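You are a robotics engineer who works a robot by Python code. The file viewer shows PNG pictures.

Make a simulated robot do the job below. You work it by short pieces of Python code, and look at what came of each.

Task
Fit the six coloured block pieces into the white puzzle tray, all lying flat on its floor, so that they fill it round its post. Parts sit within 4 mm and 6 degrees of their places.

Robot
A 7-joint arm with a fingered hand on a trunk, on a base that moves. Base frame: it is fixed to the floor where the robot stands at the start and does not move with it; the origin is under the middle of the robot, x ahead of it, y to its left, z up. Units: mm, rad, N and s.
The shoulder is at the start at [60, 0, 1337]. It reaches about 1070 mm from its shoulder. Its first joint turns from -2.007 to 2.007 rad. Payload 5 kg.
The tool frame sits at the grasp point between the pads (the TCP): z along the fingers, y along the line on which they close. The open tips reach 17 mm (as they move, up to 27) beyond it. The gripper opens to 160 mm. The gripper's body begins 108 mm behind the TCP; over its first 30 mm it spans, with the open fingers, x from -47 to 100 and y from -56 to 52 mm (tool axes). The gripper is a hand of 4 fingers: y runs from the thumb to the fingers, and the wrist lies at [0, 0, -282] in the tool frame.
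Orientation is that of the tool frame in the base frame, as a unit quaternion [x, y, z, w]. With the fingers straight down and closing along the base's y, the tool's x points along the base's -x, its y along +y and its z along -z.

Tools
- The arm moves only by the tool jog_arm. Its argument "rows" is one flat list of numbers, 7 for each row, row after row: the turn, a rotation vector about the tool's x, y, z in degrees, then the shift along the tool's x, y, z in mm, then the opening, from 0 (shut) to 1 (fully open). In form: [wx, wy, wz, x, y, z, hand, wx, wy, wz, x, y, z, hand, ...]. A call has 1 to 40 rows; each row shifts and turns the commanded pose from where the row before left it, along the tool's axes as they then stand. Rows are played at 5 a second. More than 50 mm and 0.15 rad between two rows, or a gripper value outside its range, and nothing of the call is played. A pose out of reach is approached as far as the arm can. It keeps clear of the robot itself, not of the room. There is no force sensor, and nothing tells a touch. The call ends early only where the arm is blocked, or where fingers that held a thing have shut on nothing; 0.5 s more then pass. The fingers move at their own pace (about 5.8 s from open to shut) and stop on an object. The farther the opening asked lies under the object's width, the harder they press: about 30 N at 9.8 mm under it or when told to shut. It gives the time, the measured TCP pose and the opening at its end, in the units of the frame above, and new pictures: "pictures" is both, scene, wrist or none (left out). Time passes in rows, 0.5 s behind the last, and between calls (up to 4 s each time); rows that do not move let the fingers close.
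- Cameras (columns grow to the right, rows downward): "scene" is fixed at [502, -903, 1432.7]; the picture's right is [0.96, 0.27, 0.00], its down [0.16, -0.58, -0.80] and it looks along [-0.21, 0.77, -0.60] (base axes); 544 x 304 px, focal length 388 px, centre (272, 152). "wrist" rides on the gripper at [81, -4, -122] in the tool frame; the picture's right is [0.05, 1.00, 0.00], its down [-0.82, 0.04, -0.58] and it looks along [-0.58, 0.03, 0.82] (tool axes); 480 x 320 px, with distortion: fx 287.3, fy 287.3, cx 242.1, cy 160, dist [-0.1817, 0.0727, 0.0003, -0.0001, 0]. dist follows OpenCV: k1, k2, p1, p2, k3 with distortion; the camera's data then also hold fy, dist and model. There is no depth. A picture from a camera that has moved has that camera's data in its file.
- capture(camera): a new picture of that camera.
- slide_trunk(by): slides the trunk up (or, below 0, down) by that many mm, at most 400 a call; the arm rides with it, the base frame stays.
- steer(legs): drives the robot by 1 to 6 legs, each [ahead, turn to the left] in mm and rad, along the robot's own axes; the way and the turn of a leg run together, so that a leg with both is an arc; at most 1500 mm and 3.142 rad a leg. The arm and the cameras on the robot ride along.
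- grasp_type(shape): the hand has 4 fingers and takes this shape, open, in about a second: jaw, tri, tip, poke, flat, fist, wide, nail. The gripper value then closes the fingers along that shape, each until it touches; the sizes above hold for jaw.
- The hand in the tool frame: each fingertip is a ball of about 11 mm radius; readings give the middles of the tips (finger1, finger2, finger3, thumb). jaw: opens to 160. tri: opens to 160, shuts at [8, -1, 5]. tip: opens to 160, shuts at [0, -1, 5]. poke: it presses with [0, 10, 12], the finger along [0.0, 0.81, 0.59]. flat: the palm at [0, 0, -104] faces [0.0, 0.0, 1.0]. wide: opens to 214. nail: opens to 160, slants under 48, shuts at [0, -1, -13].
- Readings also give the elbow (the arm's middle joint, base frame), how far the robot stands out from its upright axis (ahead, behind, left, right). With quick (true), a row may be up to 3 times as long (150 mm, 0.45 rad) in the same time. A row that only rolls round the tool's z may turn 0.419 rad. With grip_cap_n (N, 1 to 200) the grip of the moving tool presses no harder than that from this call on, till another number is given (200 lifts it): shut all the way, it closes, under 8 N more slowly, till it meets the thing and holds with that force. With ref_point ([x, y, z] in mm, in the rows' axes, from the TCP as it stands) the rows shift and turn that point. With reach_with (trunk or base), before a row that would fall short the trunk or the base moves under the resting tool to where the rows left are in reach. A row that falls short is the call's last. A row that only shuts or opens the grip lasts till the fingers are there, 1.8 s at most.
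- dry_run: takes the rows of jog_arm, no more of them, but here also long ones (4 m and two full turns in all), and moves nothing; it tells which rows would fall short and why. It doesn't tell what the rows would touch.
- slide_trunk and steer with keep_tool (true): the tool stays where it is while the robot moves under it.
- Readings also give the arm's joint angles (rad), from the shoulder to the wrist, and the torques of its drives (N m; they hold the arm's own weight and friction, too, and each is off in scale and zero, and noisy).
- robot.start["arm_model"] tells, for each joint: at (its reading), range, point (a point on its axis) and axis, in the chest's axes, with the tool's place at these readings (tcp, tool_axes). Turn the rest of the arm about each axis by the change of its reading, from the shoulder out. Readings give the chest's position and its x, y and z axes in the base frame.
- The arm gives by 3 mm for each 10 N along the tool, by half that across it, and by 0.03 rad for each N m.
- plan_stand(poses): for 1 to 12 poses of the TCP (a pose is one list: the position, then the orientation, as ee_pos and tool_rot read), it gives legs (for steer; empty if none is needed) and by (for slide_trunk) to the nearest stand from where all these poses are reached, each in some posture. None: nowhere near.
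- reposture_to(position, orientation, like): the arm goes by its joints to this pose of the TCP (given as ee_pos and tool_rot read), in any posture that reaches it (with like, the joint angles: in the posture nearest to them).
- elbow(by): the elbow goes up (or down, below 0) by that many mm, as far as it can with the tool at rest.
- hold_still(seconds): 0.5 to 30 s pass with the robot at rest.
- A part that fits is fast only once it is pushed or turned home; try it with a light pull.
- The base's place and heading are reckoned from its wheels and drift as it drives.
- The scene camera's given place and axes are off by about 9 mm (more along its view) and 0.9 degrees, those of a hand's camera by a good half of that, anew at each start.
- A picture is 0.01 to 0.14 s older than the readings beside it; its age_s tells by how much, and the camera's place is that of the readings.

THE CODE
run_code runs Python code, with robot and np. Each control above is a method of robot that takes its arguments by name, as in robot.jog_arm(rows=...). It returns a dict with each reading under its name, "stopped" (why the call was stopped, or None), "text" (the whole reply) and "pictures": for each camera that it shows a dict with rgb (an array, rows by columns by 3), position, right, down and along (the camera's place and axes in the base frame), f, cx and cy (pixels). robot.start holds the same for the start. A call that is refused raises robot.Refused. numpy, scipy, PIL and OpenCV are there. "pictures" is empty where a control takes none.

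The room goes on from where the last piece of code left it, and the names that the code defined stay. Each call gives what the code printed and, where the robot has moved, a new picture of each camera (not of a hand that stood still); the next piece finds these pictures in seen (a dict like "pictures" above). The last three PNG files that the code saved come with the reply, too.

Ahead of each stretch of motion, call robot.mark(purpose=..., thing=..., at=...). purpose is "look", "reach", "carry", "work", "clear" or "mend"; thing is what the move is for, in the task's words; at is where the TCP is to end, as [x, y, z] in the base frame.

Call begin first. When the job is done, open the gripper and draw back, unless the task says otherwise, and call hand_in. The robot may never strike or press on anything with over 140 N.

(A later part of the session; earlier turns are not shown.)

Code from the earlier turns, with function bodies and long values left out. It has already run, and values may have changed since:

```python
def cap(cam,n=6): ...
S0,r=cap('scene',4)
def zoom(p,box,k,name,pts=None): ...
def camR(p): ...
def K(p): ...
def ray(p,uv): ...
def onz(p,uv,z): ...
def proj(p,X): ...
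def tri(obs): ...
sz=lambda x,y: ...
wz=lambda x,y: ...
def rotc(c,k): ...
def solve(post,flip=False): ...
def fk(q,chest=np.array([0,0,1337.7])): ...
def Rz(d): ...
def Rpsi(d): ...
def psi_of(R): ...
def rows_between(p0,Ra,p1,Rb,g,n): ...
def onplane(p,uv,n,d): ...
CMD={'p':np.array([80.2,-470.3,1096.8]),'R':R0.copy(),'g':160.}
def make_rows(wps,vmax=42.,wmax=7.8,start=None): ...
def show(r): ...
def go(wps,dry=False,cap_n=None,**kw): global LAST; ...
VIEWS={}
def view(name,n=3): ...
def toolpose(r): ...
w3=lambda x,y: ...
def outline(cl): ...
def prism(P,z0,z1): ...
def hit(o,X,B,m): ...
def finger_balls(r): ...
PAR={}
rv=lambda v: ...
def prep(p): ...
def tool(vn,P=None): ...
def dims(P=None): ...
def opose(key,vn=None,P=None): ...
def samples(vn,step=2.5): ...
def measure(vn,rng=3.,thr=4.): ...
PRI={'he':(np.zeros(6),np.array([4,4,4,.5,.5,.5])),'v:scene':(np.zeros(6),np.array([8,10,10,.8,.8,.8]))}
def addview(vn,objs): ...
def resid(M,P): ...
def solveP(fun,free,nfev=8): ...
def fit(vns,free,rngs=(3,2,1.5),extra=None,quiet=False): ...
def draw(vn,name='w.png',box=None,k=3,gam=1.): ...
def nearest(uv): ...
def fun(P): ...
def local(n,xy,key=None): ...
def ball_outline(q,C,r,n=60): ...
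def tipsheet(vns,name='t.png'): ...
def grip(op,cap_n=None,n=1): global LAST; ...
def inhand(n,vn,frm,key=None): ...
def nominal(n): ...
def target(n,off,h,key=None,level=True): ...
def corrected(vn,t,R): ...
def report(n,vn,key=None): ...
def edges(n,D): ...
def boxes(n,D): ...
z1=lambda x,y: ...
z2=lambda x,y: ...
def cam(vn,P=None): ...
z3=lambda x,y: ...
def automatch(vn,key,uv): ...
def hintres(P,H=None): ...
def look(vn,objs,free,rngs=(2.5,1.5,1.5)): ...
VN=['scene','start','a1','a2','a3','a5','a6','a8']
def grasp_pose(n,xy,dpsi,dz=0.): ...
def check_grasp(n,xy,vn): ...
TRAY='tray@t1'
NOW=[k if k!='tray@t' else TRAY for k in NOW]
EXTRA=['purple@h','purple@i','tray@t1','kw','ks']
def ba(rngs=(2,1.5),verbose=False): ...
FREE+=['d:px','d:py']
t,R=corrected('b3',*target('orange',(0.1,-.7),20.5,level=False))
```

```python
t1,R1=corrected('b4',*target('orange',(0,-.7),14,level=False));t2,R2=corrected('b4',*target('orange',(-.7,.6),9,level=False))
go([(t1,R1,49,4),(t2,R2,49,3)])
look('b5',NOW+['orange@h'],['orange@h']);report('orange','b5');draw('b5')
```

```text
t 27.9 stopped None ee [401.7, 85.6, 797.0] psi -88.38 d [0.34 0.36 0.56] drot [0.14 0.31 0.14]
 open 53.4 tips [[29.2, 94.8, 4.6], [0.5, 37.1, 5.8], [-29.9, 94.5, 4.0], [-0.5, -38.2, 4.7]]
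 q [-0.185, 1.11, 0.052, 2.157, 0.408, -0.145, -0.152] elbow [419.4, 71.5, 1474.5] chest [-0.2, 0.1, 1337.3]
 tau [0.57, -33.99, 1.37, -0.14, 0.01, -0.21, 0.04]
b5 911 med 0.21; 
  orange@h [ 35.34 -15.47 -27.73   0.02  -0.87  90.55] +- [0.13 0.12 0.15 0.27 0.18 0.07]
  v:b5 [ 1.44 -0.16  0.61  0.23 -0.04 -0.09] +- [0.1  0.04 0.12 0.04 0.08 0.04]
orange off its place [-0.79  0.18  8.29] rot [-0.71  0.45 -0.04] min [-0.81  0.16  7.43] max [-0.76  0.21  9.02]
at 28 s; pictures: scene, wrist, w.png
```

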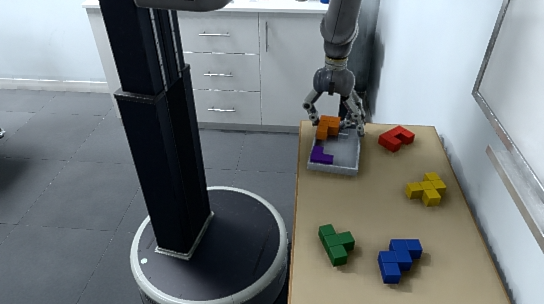

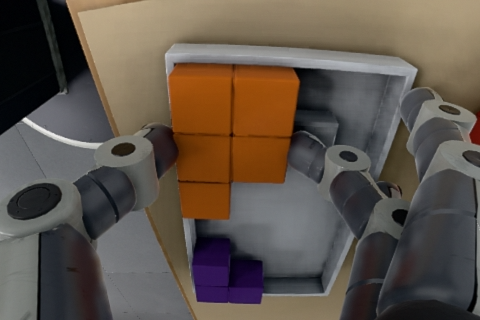

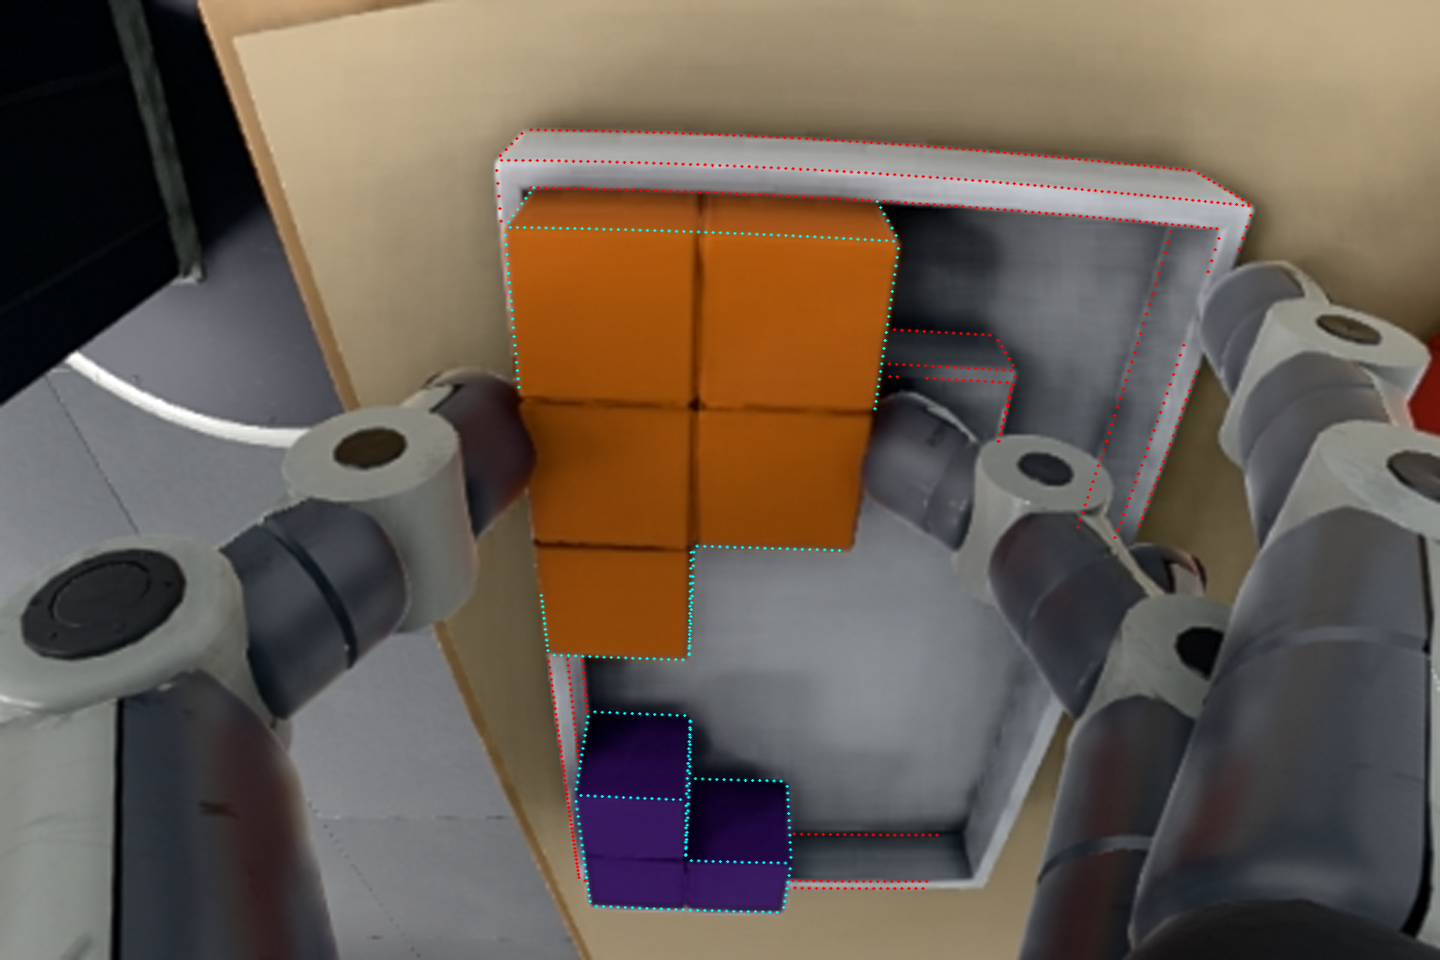

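```python
Rt=opose(TRAY)[1]
go([(CMD['p']+Rt@[0,.6,0],CMD['R'],49)])
robot.mark(purpose='clear',thing='orange block piece',at=[float(x) for x in CMD['p']+[0,0,35]])
grip(74)
PAR['orange@i']=nominal('orange')+[-.8,.6,0];NOW.append('orange@i')
look('b6',NOW,['orange@i'],rngs=(3,2,1.5));VN.append('b6');EXTRA.append('orange@i');ba();draw('b6')
g,Rg=grasp_pose('blue',(0.5,1.15),270)
go([(CMD['p']+[0,0,30],CMD['R'],74,16),(g+[0,0,46],Rg,76,40),(g,Rg,76,14)],dry=True)
```

```text
t 28.1 stopped None ee [401.8, 85.8, 796.9] psi -88.38 d [ 0.46 -0.04  0.46] drot [0.14 0.31 0.14]
 open 53.4 tips [[29.2, 94.8, 4.6], [0.5, 37.1, 5.8], [-29.9, 94.5, 4.0], [-0.5, -38.2, 4.7]]
 q [-0.185, 1.11, 0.052, 2.157, 0.408, -0.145, -0.15] elbow [419.4, 71.5, 1474.5] chest [-0.1, 0.1, 1337.3]
 tau [0.45, -34.27, 1.81, 0.07, -0.12, -0.15, -0.04]
t 29.6 stopped None ee [401.8, 85.7, 797.2] psi -88.38 d [ 0.46 -0.14  0.76] drot [0.14 0.31 0.14]
 open 73.0 tips [[30.0, 123.9, -14.1], [0.0, 47.2, 5.7], [-30.6, 124.3, -14.1], [-0.4, -49.2, 4.2]]
 q [-0.185, 1.11, 0.052, 2.157, 0.408, -0.145, -0.152] elbow [419.4, 71.5, 1474.5] chest [-0.2, 0.1, 1337.3]
 tau [0.26, -33.75, 1.51, 0.27, -0.14, -0.09, 0.04]
b6 1110 med 0.19; 
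  orange@i [-45.73  28.96   0.23] +- [0.08 0.07 0.08]
  v:b6 [ 1.38 -0.05  0.16  0.18 -0.13 -0.12] +- [0.07 0.03 0.08 0.03 0.06 0.03]
{'scene': 0.17, 'start': 0.13, 'a1': 0.19, 'a2': 0.18, 'a3': 0.21, 'a5': 0.14, 'a6': 0.21, 'a8': 0.23, 'b1': 0.22, 'b3': 0.16, 'b6': 0.17}
{'c': 30.0, 's': 0.5, 'H': 28.31, 'zt': 754.4, 'a': 60.93, 'b': 105.64, 't': 4.63, 'hf': 6.17, 'hw': 23.28, 'ps': 14.35, 'hp': 21.8, 'px': 0.17, 'py': 0.11, 'ch': 1.28, 'cz': 2.71}
he [-0.16  4.88 -1.03  0.12  0.32  0.15] kw [-1.41 -0.73 -0.2  -0.03  0.   -0.08] tray [433.97  21.21   2.4 ] [434.32  20.74   2.1 ]
purple@i [-0.8  -0.76  0.05]
orange@i [-0.67 -1.05  0.22]
20 every row is in reach
fingertips at the last pose, as now bent (base frame): [[717.0, -281.0, 796.0], [651.0, -330.0, 776.0], [733.0, -339.0, 796.0], [558.0, -355.0, 778.0]]
at 30 s; pictures: scene, wrist, w.png
```

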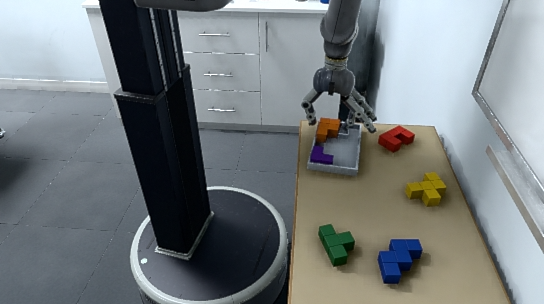

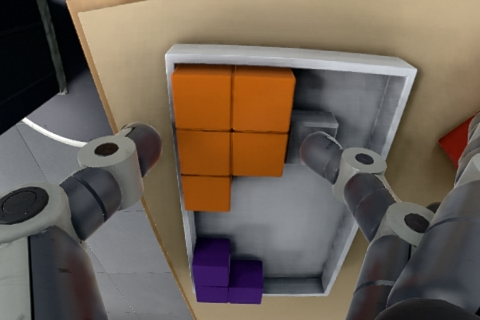

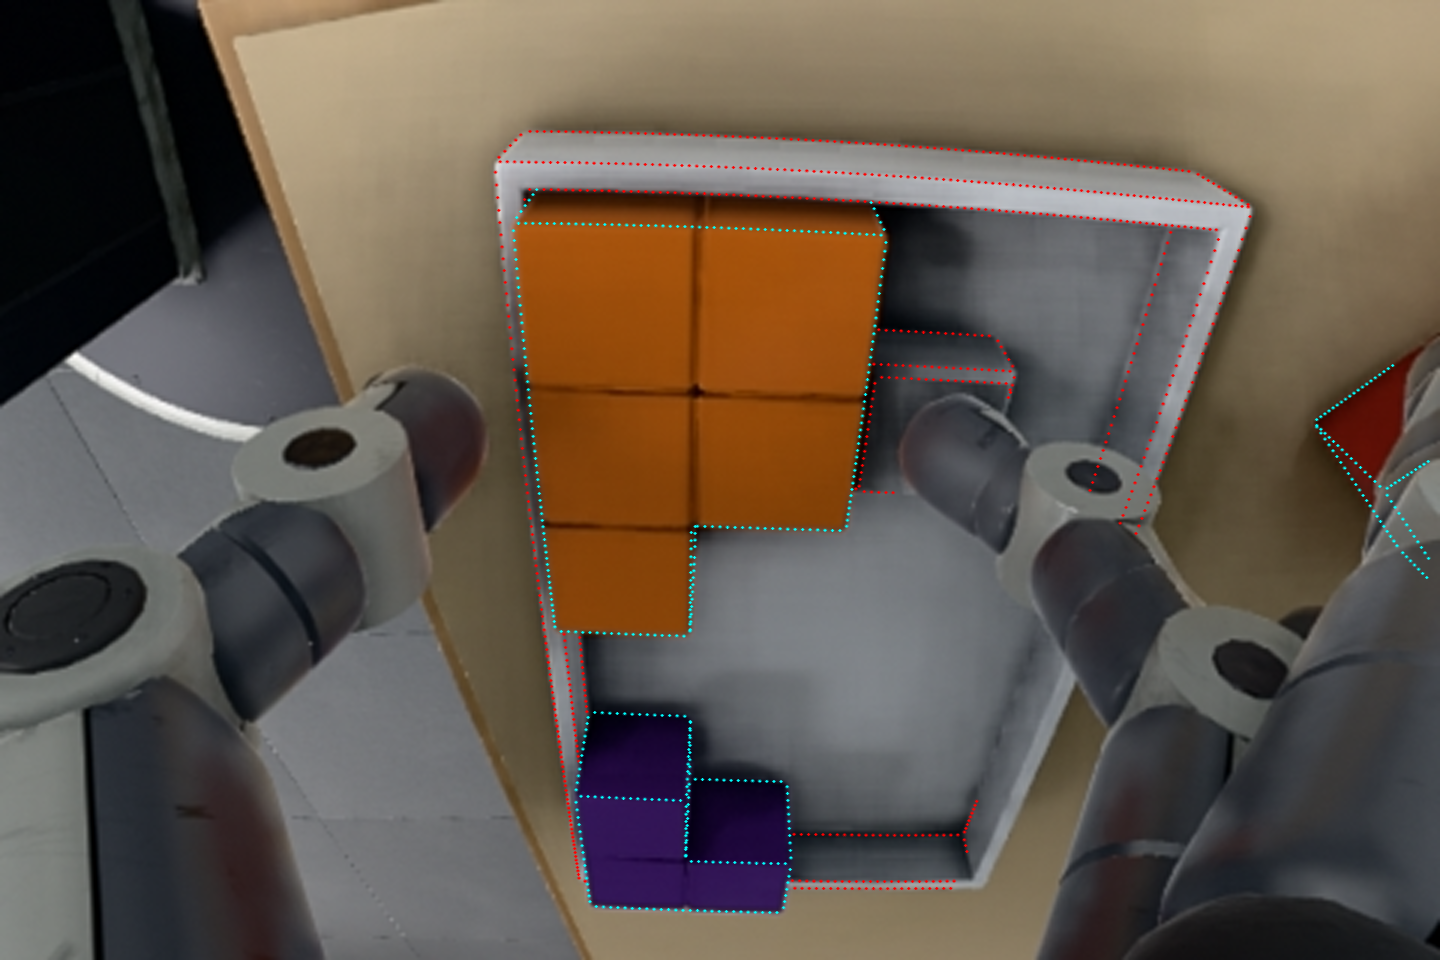

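```python
def traypt(x,y,h):
    tt,Rt=opose(TRAY);return tt+Rt@[x-60,y-105,dims()['hf']+h]
def tip_to(vn,i,x,y,h):
    tm,Rm=tool(vn);return traypt(x,y,h)-Rm@np.array(VIEWS[vn]['r']['fingertips'][i])+VIEWS[vn]['cmd']['p']-tm
R=CMD['R']
e=tip_to('b6',1,45,141.3,22)
robot.mark(purpose='work',thing='orange block piece',at=[float(x) for x in e])
go([(tip_to('b6',1,77,133,31.5),R,74,14),(tip_to('b6',1,46,131,22),R,74,14),(e,R,74,4)])
look('b7',NOW,['orange@i'],rngs=(4,2,1.5));print(PAR['orange@i']-nominal('orange'));draw('b7')
```

```text
t 31.9 stopped None ee [370.1, 54.5, 788.6] psi -88.38 d [ 0.09 -1.3   0.19] drot [0.06 0.22 0.14]
 open 73.4 tips [[29.7, 123.6, -14.7], [0.0, 47.2, 5.7], [-29.9, 124.9, -14.8], [-0.4, -49.2, 4.2]]
 q [-0.068, 1.147, 0.091, 2.229, 0.429, -0.278, -0.201] elbow [428.1, 27.1, 1460.2] chest [-0.2, -0.0, 1338.0]
 tau [-0.11, -33.37, 2.37, 0.98, -0.12, -0.06, 0.0]
b7 1224 med 0.29; 
  orange@i [-45.46  30.28   0.46] +- [0.06 0.05 0.06]
  v:b7 [ 0.58 -0.56 -1.12  0.03  0.   -0.04] +- [0.04 0.04 0.1  0.04 0.06 0.02]
[-0.46  0.29  0.46]
at 32 s; pictures: scene, wrist, w.png
```

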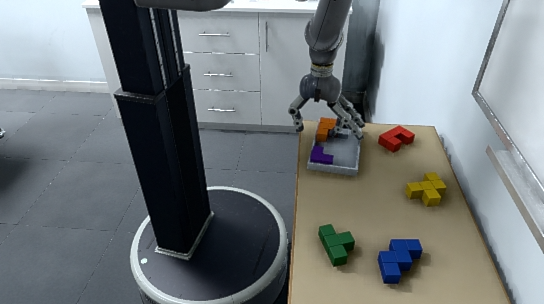

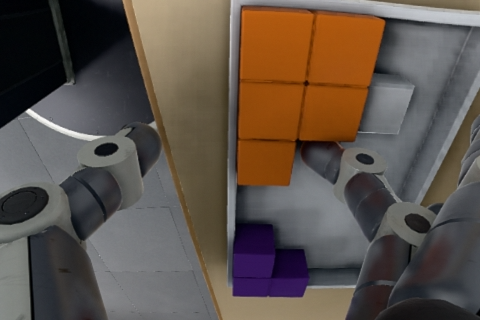

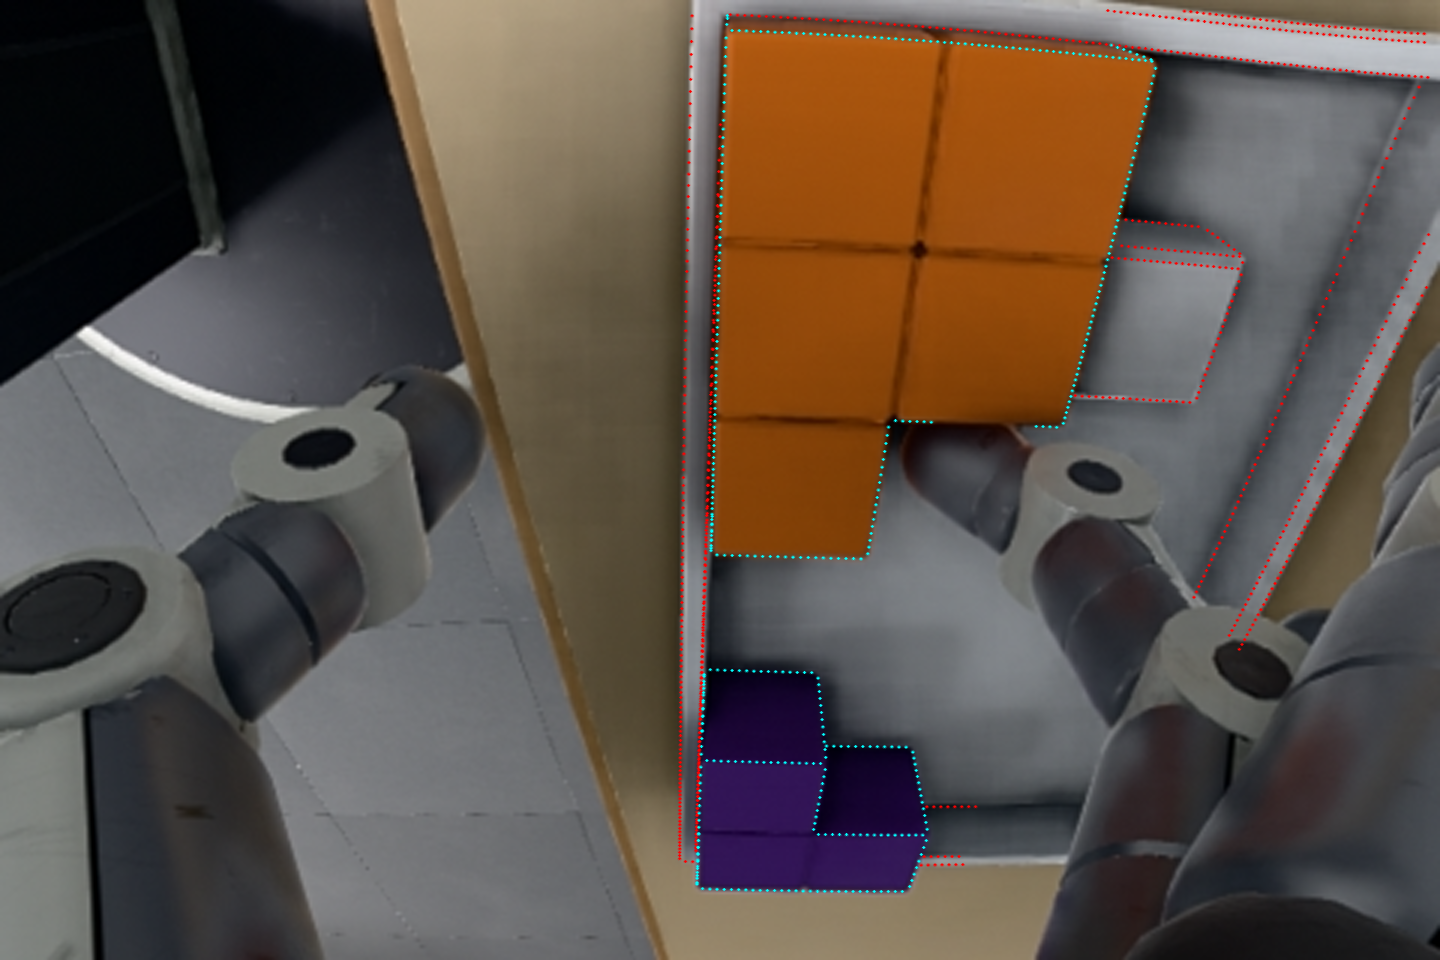

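```python
Rt=opose(TRAY)[1]
go([(CMD['p']+Rt@[-.3,1.1,0],CMD['R'],74)])
PAR['orange@i0']=nominal('orange')+[-.67,-1.05,.22];VIEWS['b6']['objs']=[k if k!='orange@i' else 'orange@i0' for k in NOW];EXTRA.append('orange@i0')
look('b8',NOW,['orange@i']);VN.append('b8');ba()
g,Rg=grasp_pose('blue',(0.5,1.15),270);g+=[-.5,1,0]
robot.mark(purpose='reach',thing='blue block piece',at=[float(x) for x in g])
go([(CMD['p']+Rt@[2,-7,6],CMD['R'],74,8),(CMD['p']+Rt@[4,-12,38],CMD['R'],74,18),(g+[0,0,46],Rg,76,40),(g,Rg,76,14)])
look('c1',NOW,[]);check_grasp('blue',(0.5,1.15),'c1');draw('c1')
```

```text
t 32.3 stopped None ee [368.5, 56.0, 789.1] psi -88.54 d [-1.17 -0.89  0.69] drot [ 0.06  0.22 -0.02]
 open 73.4 tips [[29.7, 123.6, -14.7], [0.0, 47.2, 5.7], [-29.9, 124.9, -14.8], [-0.4, -49.2, 4.2]]
 q [-0.07, 1.147, 0.093, 2.229, 0.431, -0.278, -0.197] elbow [428.1, 27.1, 1460.2] chest [-0.2, -0.1, 1338.0]
 tau [-0.85, -32.19, 3.27, 1.16, -0.25, -0.24, -0.12]
b8 1193 med 0.27; 
  orange@i [-45.82  30.53   0.13] +- [0.06 0.06 0.06]
  v:b8 [ 1.01 -0.28 -1.58  0.04  0.04  0.01] +- [0.04 0.05 0.1  0.04 0.06 0.02]
{'scene': 0.17, 'start': 0.13, 'a1': 0.19, 'a2': 0.18, 'a3': 0.21, 'a5': 0.14, 'a6': 0.21, 'a8': 0.22, 'b1': 0.21, 'b3': 0.16, 'b6': 0.18, 'b8': 0.24}
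{'c': 29.96, 's': 0.48, 'H': 28.33, 'zt': 754.67, 'a': 60.88, 'b': 105.66, 't': 4.65, 'hf': 6.18, 'hw': 23.28, 'ps': 14.42, 'hp': 21.68, 'px': 0.15, 'py': 0.11, 'ch': 1.4, 'cz': 2.54}
he [-0.25  5.04 -1.03  0.08  0.31  0.07] kw [-1.26 -0.27 -0.23 -0.07 -0.05 -0.09] tray [433.89  21.17   2.43] [434.17  20.67   2.13]
purple@i [-0.89 -0.93 -0.01]
orange@i [-0.84  0.65  0.12]
orange@i0 [-0.7  -0.9   0.21]
t 36.6 stopped None ee [605.0, -342.2, 785.2] psi -74.89 d [ 0.66 -1.14  2.5 ] drot [ 0.07  0.09 -0.08]
 open 75.1 tips [[29.7, 123.6, -14.7], [0.1, 48.5, 5.9], [-29.9, 124.9, -14.8], [0.0, -49.7, 4.5]]
 q [0.579, 1.396, 0.033, 1.14, -0.236, 0.707, -0.977] elbow [384.7, -211.9, 1366.4] chest [-0.1, -0.1, 1338.0]
 tau [0.41, -49.14, 1.47, -5.62, 0.07, -0.18, 0.03]
c1 518 med 0.22; 
  v:c1 [ 2.15  0.54  0.04 -0.09 -0.02 -0.13] +- [0.04 0.05 0.08 0.07 0.07 0.03]
grasp point in tool [-0.48 -4.15  1.42] yaw -90.18663271923445
at 37 s; pictures: scene, wrist, w.png
```

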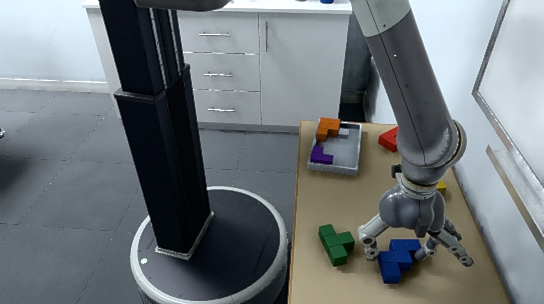

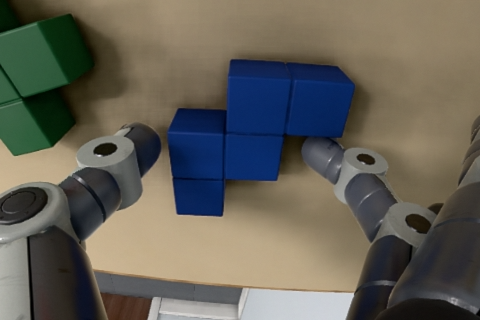

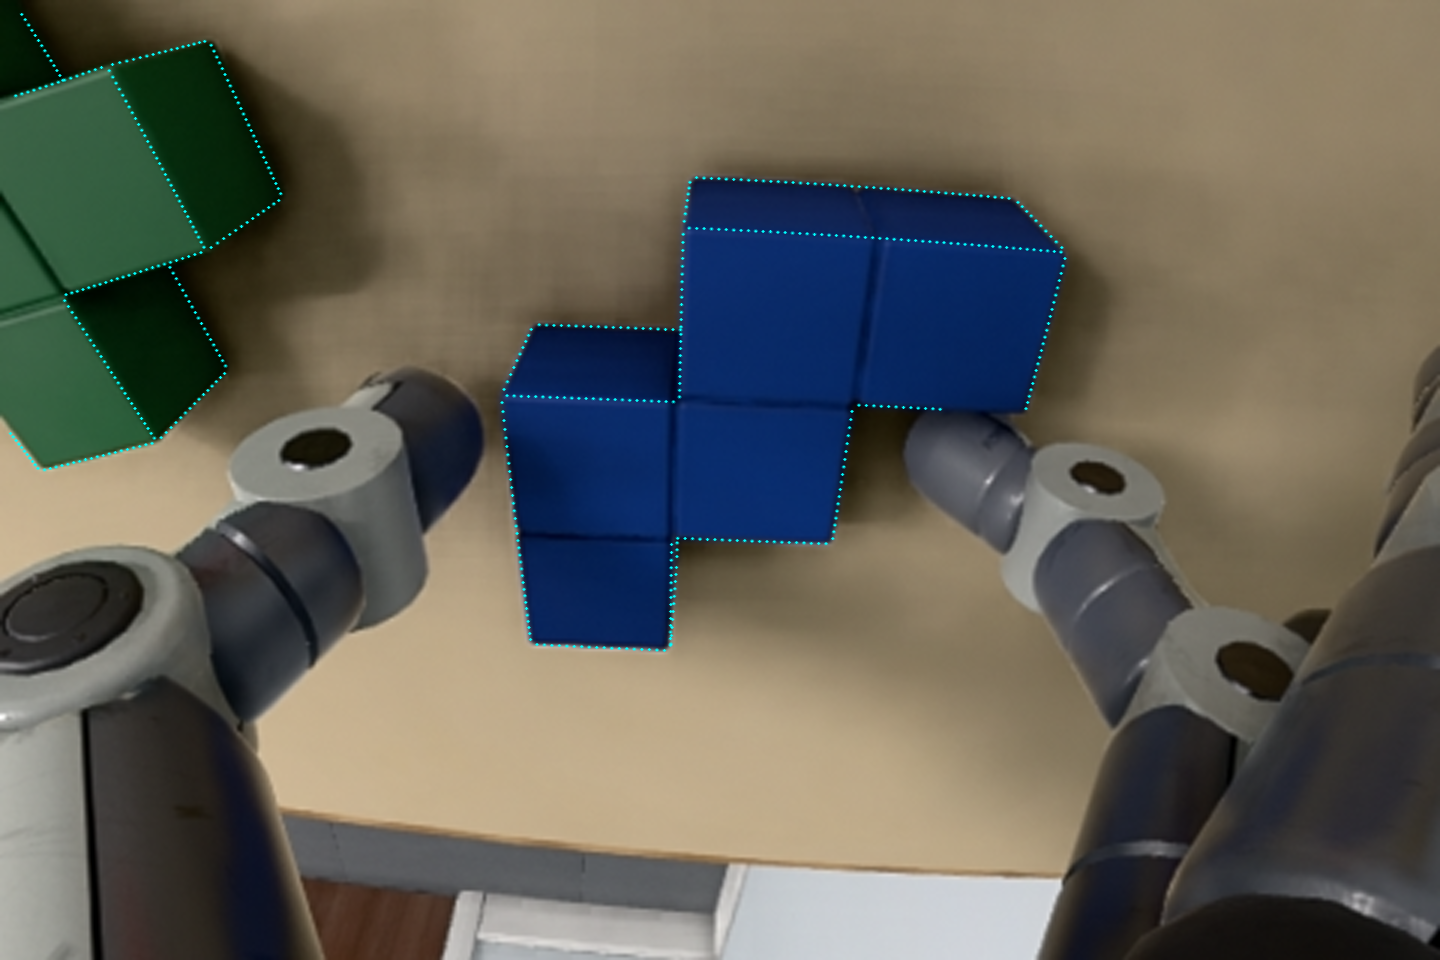

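```python
def settle_on(n,xy,vn,op,top=0.):
    t,R=tool(vn);e=R.T@(local(n,xy)-t)-[0,-1.3,top];go([(CMD['p']+R@e,CMD['R'],op,3)])
settle_on('blue',(0.5,1.06),'c1',67,top=-.2)
grip(49,cap_n=18)
NOW.remove('blue@t');PAR['blue@h']=np.array([31.8,-16,-28,0,0,90.2])
look('c2',NOW+['blue@h'],['blue@h'],rngs=(4,2,1.5))
assert LAST['opening']>51
t,R=target('blue',(0.2,0.8),36,level=False);t+=[-1,1.2,0]
robot.mark(purpose='carry',thing='blue block piece',at=[float(x) for x in t-[0,0,28]])
go([(CMD['p']+[0,0,48],CMD['R'],49,15),(t+[0,0,12],R,49,30),(t,R,49,10)])
look('c3',NOW+['blue@h'],['blue@h'],rngs=(3,2,1.5));report('blue','c3');draw('c3')
```

```text
t 37.8 stopped None ee [603.0, -345.0, 781.4] psi -74.89 d [ 0.59 -0.14  0.32] drot [ 0.16  0.02 -0.08]
 open 66.7 tips [[29.7, 123.6, -14.7], [0.4, 44.0, 5.6], [-29.9, 124.9, -14.8], [-0.6, -46.0, 4.9]]
 q [0.586, 1.398, 0.033, 1.14, -0.236, 0.702, -0.983] elbow [383.5, -213.3, 1362.4] chest [-0.1, -0.1, 1338.0]
 tau [0.75, -47.82, 1.05, -6.17, -0.08, -0.03, -0.03]
t 39.1 stopped None ee [602.9, -345.2, 781.0] psi -74.89 d [ 0.49 -0.34 -0.08] drot [ 0.16  0.02 -0.08]
 open 53.7 tips [[30.2, 113.4, -6.1], [0.2, 36.4, 5.9], [-29.0, 114.1, -5.8], [-0.3, -39.2, 5.3]]
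 q [0.586, 1.4, 0.033, 1.138, -0.236, 0.702, -0.983] elbow [383.7, -212.5, 1364.2] chest [-0.2, -0.1, 1338.0]
 tau [0.93, -49.07, 1.39, -5.94, 0.05, -0.24, -0.03]
c2 496 med 0.15; 
  blue@h [ 32.3  -15.61 -27.24   0.15   0.15  90.15] +- [0.08 0.1  0.13 0.18 0.14 0.06]
  v:c2 [ 2.14  0.65 -0.15 -0.02  0.07  0.04] +- [0.12 0.15 0.25 0.1  0.11 0.09]
t 43.2 stopped None ee [448.7, -51.5, 824.7] psi 2.06 d [-0.07 -0.52  0.61] drot [-0.11 -0.12  0.08]
 open 53.8 tips [[30.0, 95.1, 4.9], [0.2, 36.4, 5.9], [-30.4, 94.8, 5.4], [-0.3, -39.2, 5.3]]
 q [0.127, 1.04, -0.005, 2.105, -0.536, -0.005, -1.199] elbow [409.8, -45.0, 1501.9] chest [-0.3, 0.1, 1338.0]
 tau [0.94, -35.22, 0.97, -0.75, -0.16, 0.05, -0.06]
c3 902 med 0.23; 
  blue@h [ 32.4  -15.82 -26.82  -0.53  -0.2   90.11] +- [0.08 0.09 0.14 0.18 0.18 0.06]
  v:c3 [-0.01  1.44 -0.12 -0.1  -0.21 -0.02] +- [0.07 0.07 0.1  0.06 0.04 0.03]
blue off its place [-0.76  2.26 36.14] rot [-0.77 -0.49 -0.02] min [-0.78  2.25 35.15] max [-0.75  2.27 37.11]
at 43 s; pictures: scene, wrist, w.png
```

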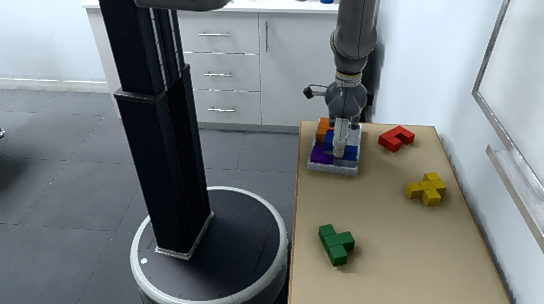

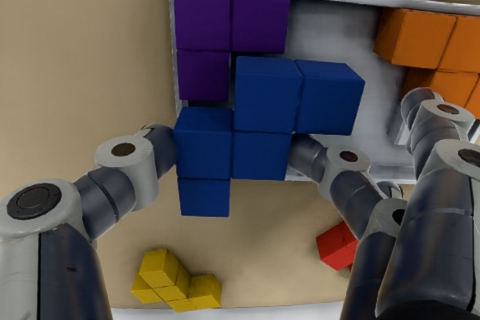

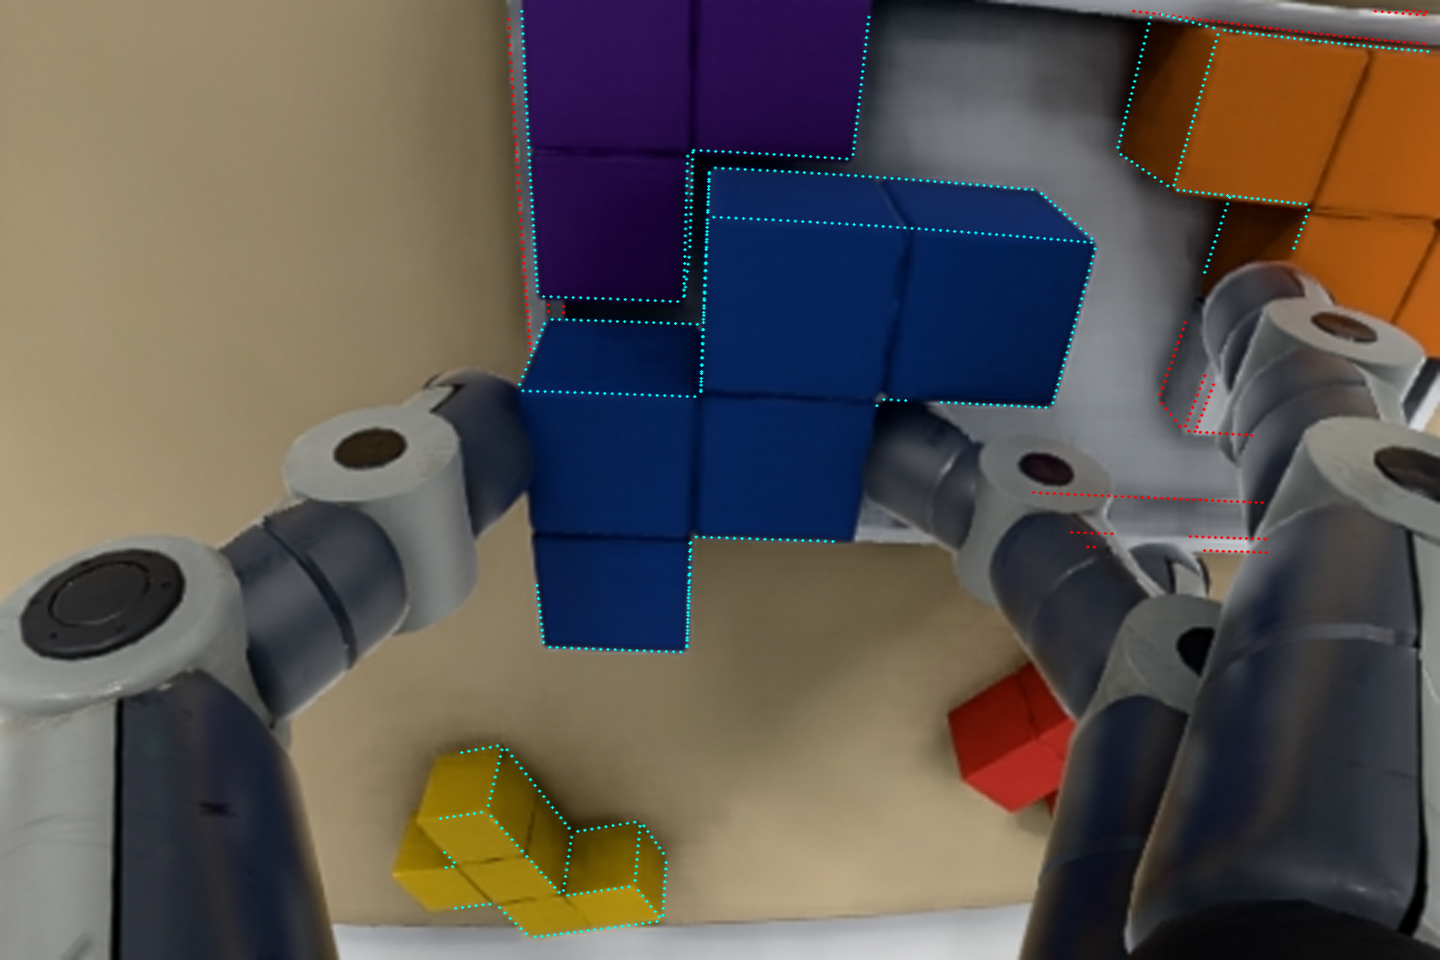

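```python
VN+=['c1','c3'];EXTRA.append('blue@h');ba();report('blue','c3')
T=lambda off,h:corrected('c3',*target('blue',off,h,level=False))
go([(*T((-.2,1.6),28),49,6),(*T((-.2,1.2),14),49,6),(*T((0,-.8),7.8),49,3)])
look('c4',NOW+['blue@h'],['blue@h']);report('blue','c4');draw('c4')
```

```text
{'scene': 0.16, 'start': 0.13, 'a1': 0.19, 'a2': 0.18, 'a3': 0.21, 'a5': 0.15, 'a6': 0.21, 'a8': 0.23, 'b1': 0.21, 'b3': 0.16, 'b6': 0.17, 'b8': 0.24, 'c1': 0.18, 'c3': 0.21}
{'c': 29.94, 's': 0.47, 'H': 28.3, 'zt': 754.86, 'a': 60.82, 'b': 105.58, 't': 4.65, 'hf': 6.3, 'hw': 23.33, 'ps': 14.45, 'hp': 21.69, 'px': 0.16, 'py': 0.11, 'ch': 1.42, 'cz': 2.53}
he [-0.3   5.57 -1.04  0.13  0.28  0.18] kw [-1.39 -0.55 -0.11 -0.05 -0.01 -0.11] tray [433.94  20.83   2.36] [434.35  20.42   2.07]
purple@i [-0.82 -0.75  0.07]
orange@i [-0.9   0.71  0.1 ]
orange@i0 [-0.69 -0.87  0.22]
blue off its place [-0.86  2.34 36.04] rot [-0.78 -0.48 -0.06] min [-0.91  2.3  35.03] max [-0.81  2.39 37.01]
t 45.3 stopped None ee [450.8, -54.4, 796.2] psi 2.06 d [ 0.93 -0.19  0.78] drot [ 0.1  -0.13  0.02]
 open 54.0 tips [[29.8, 94.1, 4.8], [0.2, 36.4, 5.9], [-30.4, 93.9, 5.1], [-0.3, -39.2, 5.3]]
 q [0.136, 1.115, -0.007, 2.049, -0.538, -0.03, -1.196] elbow [421.6, -49.8, 1474.4] chest [-0.2, -0.0, 1338.0]
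 tau [-0.19, -35.49, 0.48, -0.5, 0.0, -0.08, 0.0]
c4 761 med 0.24; 
  blue@h [ 32.29 -15.39 -26.53  -0.44  -0.31  90.05] +- [0.11 0.08 0.13 0.16 0.15 0.06]
  v:c4 [-0.3   0.61 -0.81 -0.02 -0.12 -0.14] +- [0.07 0.05 0.08 0.07 0.05 0.04]
blue off its place [ 1.04 -0.75  7.7 ] rot [-0.14 -0.37 -0.14] min [ 0.94 -0.86  7.32] max [ 1.16 -0.65  8.11]
at 45 s; pictures: scene, wrist, w.png
```

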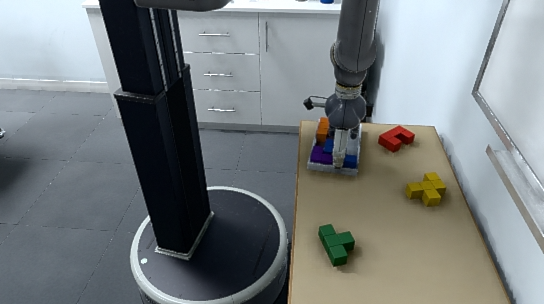

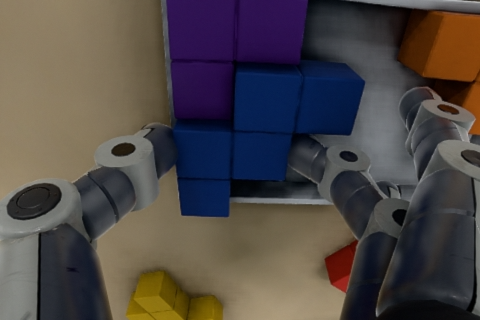

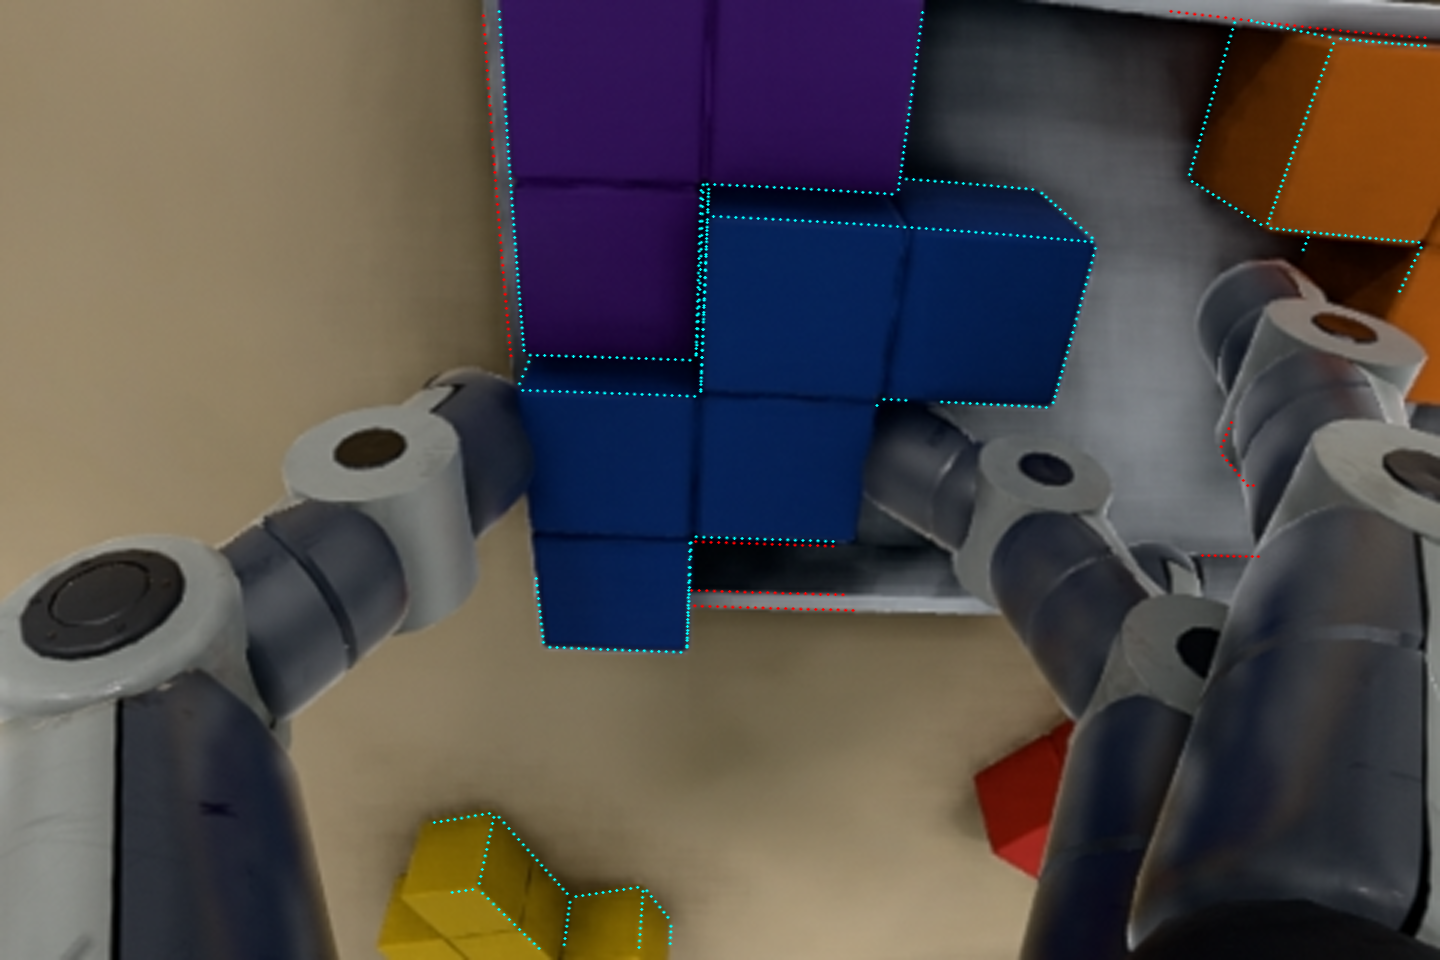

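```python
Rt=opose(TRAY)[1]
go([(CMD['p']+Rt@[-1.2,0,-.4],CMD['R'],49)])
look('c5',NOW+['blue@h'],['blue@h']);report('blue','c5')
robot.mark(purpose='clear',thing='blue block piece',at=[float(x) for x in CMD['p']+[0,0,35]])
grip(76)
PAR['blue@i']=nominal('blue')+[0,-.7,0];NOW.append('blue@i')
look('c6',NOW,['blue@i'],rngs=(3,2,1.5));VN.append('c6');EXTRA.append('blue@i');ba();draw('c6')
```

```text
t 45.8 stopped None ee [450.1, -55.4, 795.4] psi 2.06 d [ 1.43 -1.14  0.38] drot [ 0.1  -0.13  0.02]
 open 54.0 tips [[29.8, 94.1, 4.8], [0.2, 36.4, 5.9], [-30.4, 93.9, 5.1], [-0.3, -39.2, 5.3]]
 q [0.134, 1.117, -0.009, 2.051, -0.536, -0.033, -1.194] elbow [420.2, -50.7, 1471.8] chest [-0.2, 0.1, 1338.0]
 tau [-0.11, -35.97, 0.28, -0.51, -0.05, -0.16, 0.02]
c5 726 med 0.23; 
  blue@h [ 32.47 -15.23 -26.38  -0.33  -0.66  90.13] +- [0.11 0.1  0.13 0.18 0.16 0.06]
  v:c5 [-0.71  0.71 -0.37 -0.08 -0.11 -0.14] +- [0.08 0.06 0.08 0.08 0.05 0.04]
blue off its place [-0.23 -0.8   7.02] rot [-0.03 -0.69 -0.03] min [-0.25 -0.83  6.48] max [-0.2  -0.78  7.62]
t 47.3 stopped None ee [450.0, -55.5, 795.7] psi 2.06 d [ 1.33 -1.24  0.68] drot [ 0.1  -0.13  0.02]
 open 74.6 tips [[29.9, 123.1, -14.7], [0.2, 48.4, 7.4], [-30.0, 120.1, -10.3], [-0.6, -50.0, 3.9]]
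 q [0.136, 1.117, -0.009, 2.051, -0.536, -0.031, -1.194] elbow [420.8, -49.3, 1472.2] chest [-0.2, -0.0, 1338.0]
 tau [0.17, -35.53, 0.75, -0.52, -0.05, -0.15, 0.01]
c6 1068 med 0.24; 
  blue@i [ 44.89 -90.16  90.6 ] +- [0.07 0.06 0.07]
  v:c6 [-1.09  0.76 -0.3  -0.07 -0.18 -0.09] +- [0.05 0.03 0.06 0.04 0.03 0.02]
{'scene': 0.16, 'start': 0.13, 'a1': 0.19, 'a2': 0.18, 'a3': 0.22, 'a5': 0.14, 'a6': 0.2, 'a8': 0.22, 'b1': 0.22, 'b3': 0.16, 'b6': 0.18, 'b8': 0.25, 'c1': 0.17, 'c3': 0.21, 'c6': 0.22}
{'c': 29.96, 's': 0.5, 'H': 28.24, 'zt': 754.99, 'a': 60.78, 'b': 105.57, 't': 4.68, 'hf': 6.25, 'hw': 23.28, 'ps': 14.44, 'hp': 21.6, 'px': 0.14, 'py': 0.09, 'ch': 1.43, 'cz': 2.53}
he [-0.12  5.67 -1.04  0.07  0.26  0.13] kw [-1.2  -0.11 -0.23 -0.08 -0.   -0.14] tray [434.04  20.88   2.35] [434.63  20.35   2.16]
purple@i [-1.09 -0.81 -0.09]
orange@i [-0.95  0.77  0.04]
orange@i0 [-0.69 -0.91  0.19]
blue@i [-0.32 -0.42  0.54]
at 47 s; pictures: scene, wrist, w.png
```

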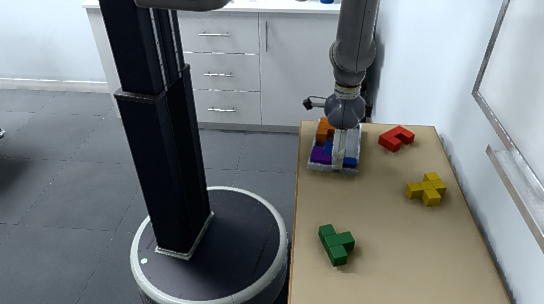

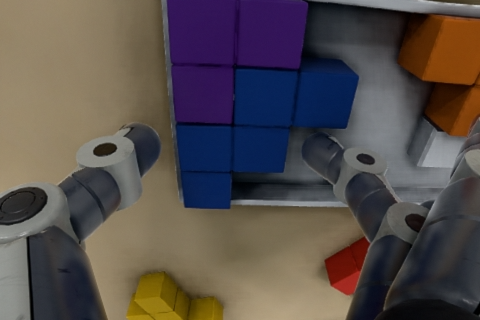

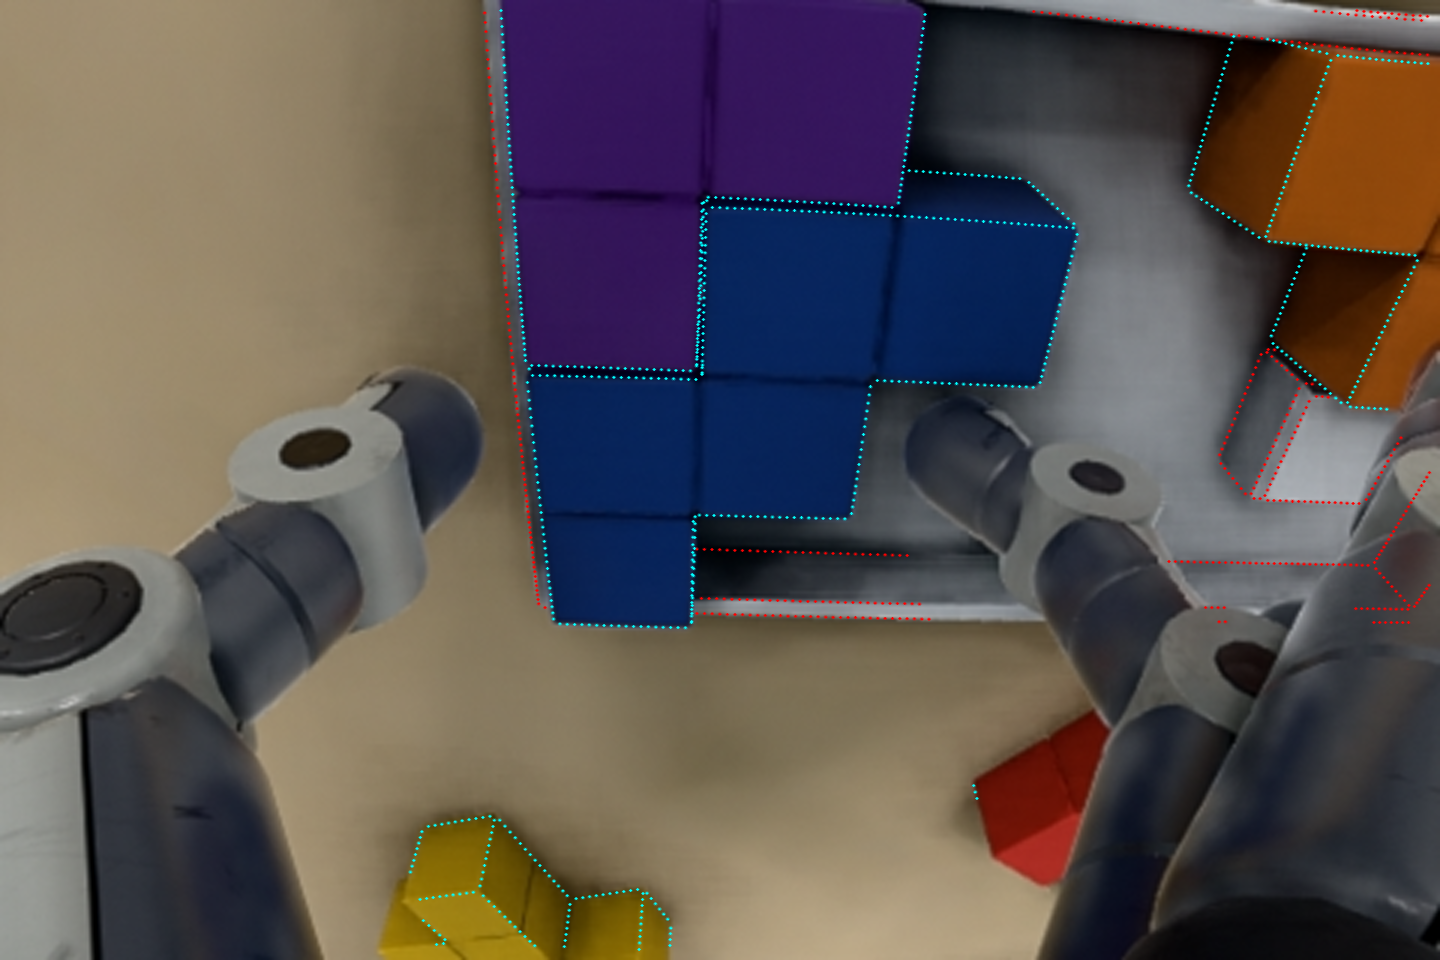

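```python
q=cam('c6');t,R=tool('c6')
for nm,uv,ys in(('thumb cap',w3(316,448),(-49,-52,-55)),('finger cap',w3(1097,477),(48,50,52)),('thumb cap rim',w3(355,408),(-47,-50)),('thumb tip side',w3(420,368),(-48,-50,-52))):
    d=R.T@ray(q,uv)[0];o=R.T@(q['position']-t);print(nm,[o+d*(y-o[1])/d[1] for y in ys])
g,Rg=grasp_pose('red',(0,1),90);print(g,psi_of(Rg))
go([(CMD['p']+[0,0,30],CMD['R'],74,16),(g+[0,0,40],Rg,50,36),(g,Rg,50,14)],dry=True)
go([(g+[0,0,40],Rg,50,46),(traypt(105,165,70),Rpsi(272),50,40),(traypt(105,165,35),Rpsi(272),50,40)],dry=True)
print('tray corner',traypt(125.5,215.3,17))
zoom(S0,(10,90,80,175),10,'z1.png');print(proj(cam('scene'),[[80-11,-470+-92,1092],[80+11,-470-92,1092]]))
```

```text
thumb cap [array([ 20.65, -49.  , -33.38]), array([ 17.05, -52.  , -28.03]), array([ 13.46, -55.  , -22.68])]
finger cap [array([ 26.97,  48.  , -41.97]), array([ 24.66,  50.  , -38.5 ]), array([ 22.36,  52.  , -35.03])]
thumb cap rim [array([ 21.23, -47.  , -24.01]), array([ 17.53, -50.  , -17.86])]
thumb tip side [array([ 11.99, -48.  ,   5.34]), array([  9.2 , -50.  ,  10.56]), array([  6.4 , -52.  ,  15.77])]
[585.67 106.87 782.93] 51.601810970531666
14 every row is in reach
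fingertips at the last pose, as now bent (base frame): [[470.0, 160.0, 798.0], [549.0, 136.0, 777.0], [510.0, 205.0, 795.0], [625.0, 75.0, 780.0]]
28 every row is in reach
fingertips at the last pose, as now bent (base frame): [[601.0, 116.0, 810.0], [526.0, 83.0, 789.0], [600.0, 56.0, 807.0], [428.0, 80.0, 792.0]]
tray corner [495.93 133.04 778.24]
[[ 42.68 158.17]
 [ 55.78 160.63]]
at 47 s; pictures: scene, wrist, z1.png
```

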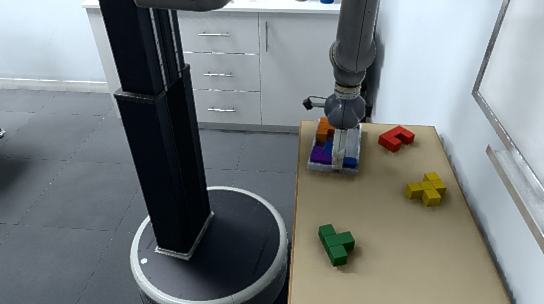

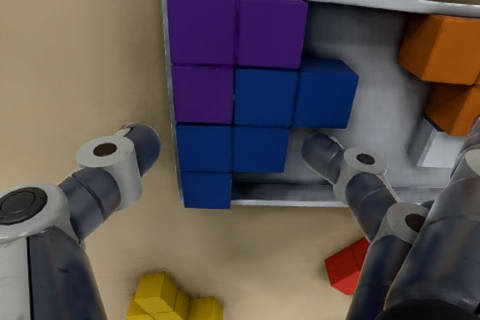

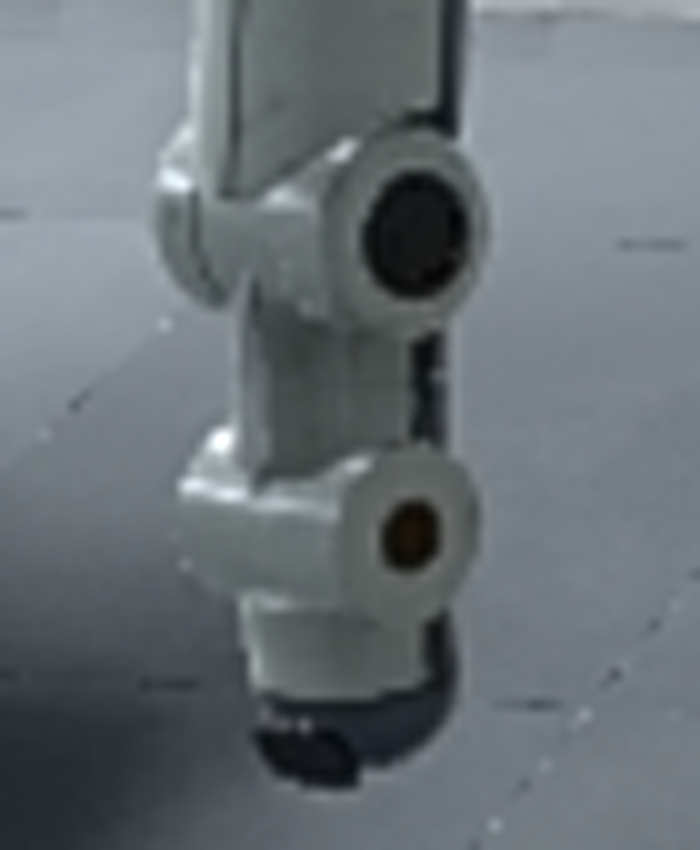

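```python
g,Rg=grasp_pose('red',(0,1),90);g+=[-1.2,.3,-.3]
robot.mark(purpose='reach',thing='red block piece',at=[float(x) for x in g])
go([(CMD['p']+[0,0,28],CMD['R'],74,16),(g+[0,0,38],Rg,48,36),(g+[0,0,21],Rg,48,12)])
look('d1',NOW,['red@t'],rngs=(4,2,1.5));check_grasp('red',(0,1),'d1');draw('d1')
```

```text
t 50.2 stopped None ee [584.8, 106.7, 805.2] psi 51.80 d [ 0.33 -0.47  1.57] drot [ 0.05 -0.1   0.2 ]
 open 47.6 tips [[29.9, 123.1, -14.7], [-0.2, 33.9, 5.8], [-30.0, 125.0, -14.6], [0.5, -36.3, 4.1]]
 q [0.023, 1.213, 0.276, 1.634, -0.836, 0.459, -1.834] elbow [437.4, 3.9, 1438.8] chest [-0.2, 0.1, 1338.2]
 tau [0.38, -41.82, 4.33, -3.25, -0.1, 0.1, -0.03]
d1 517 med 0.11; 
  red@t [569.36  81.18 -38.44] +- [0.14 0.2  0.13]
  v:d1 [-0.11 -0.19  0.05 -0.01  0.03  0.02] +- [0.12 0.23 0.16 0.09 0.09 0.09]
grasp point in tool [-0.64 -3.92 21.58] yaw 90.17905097414582
at 50 s; pictures: scene, wrist, w.png
```

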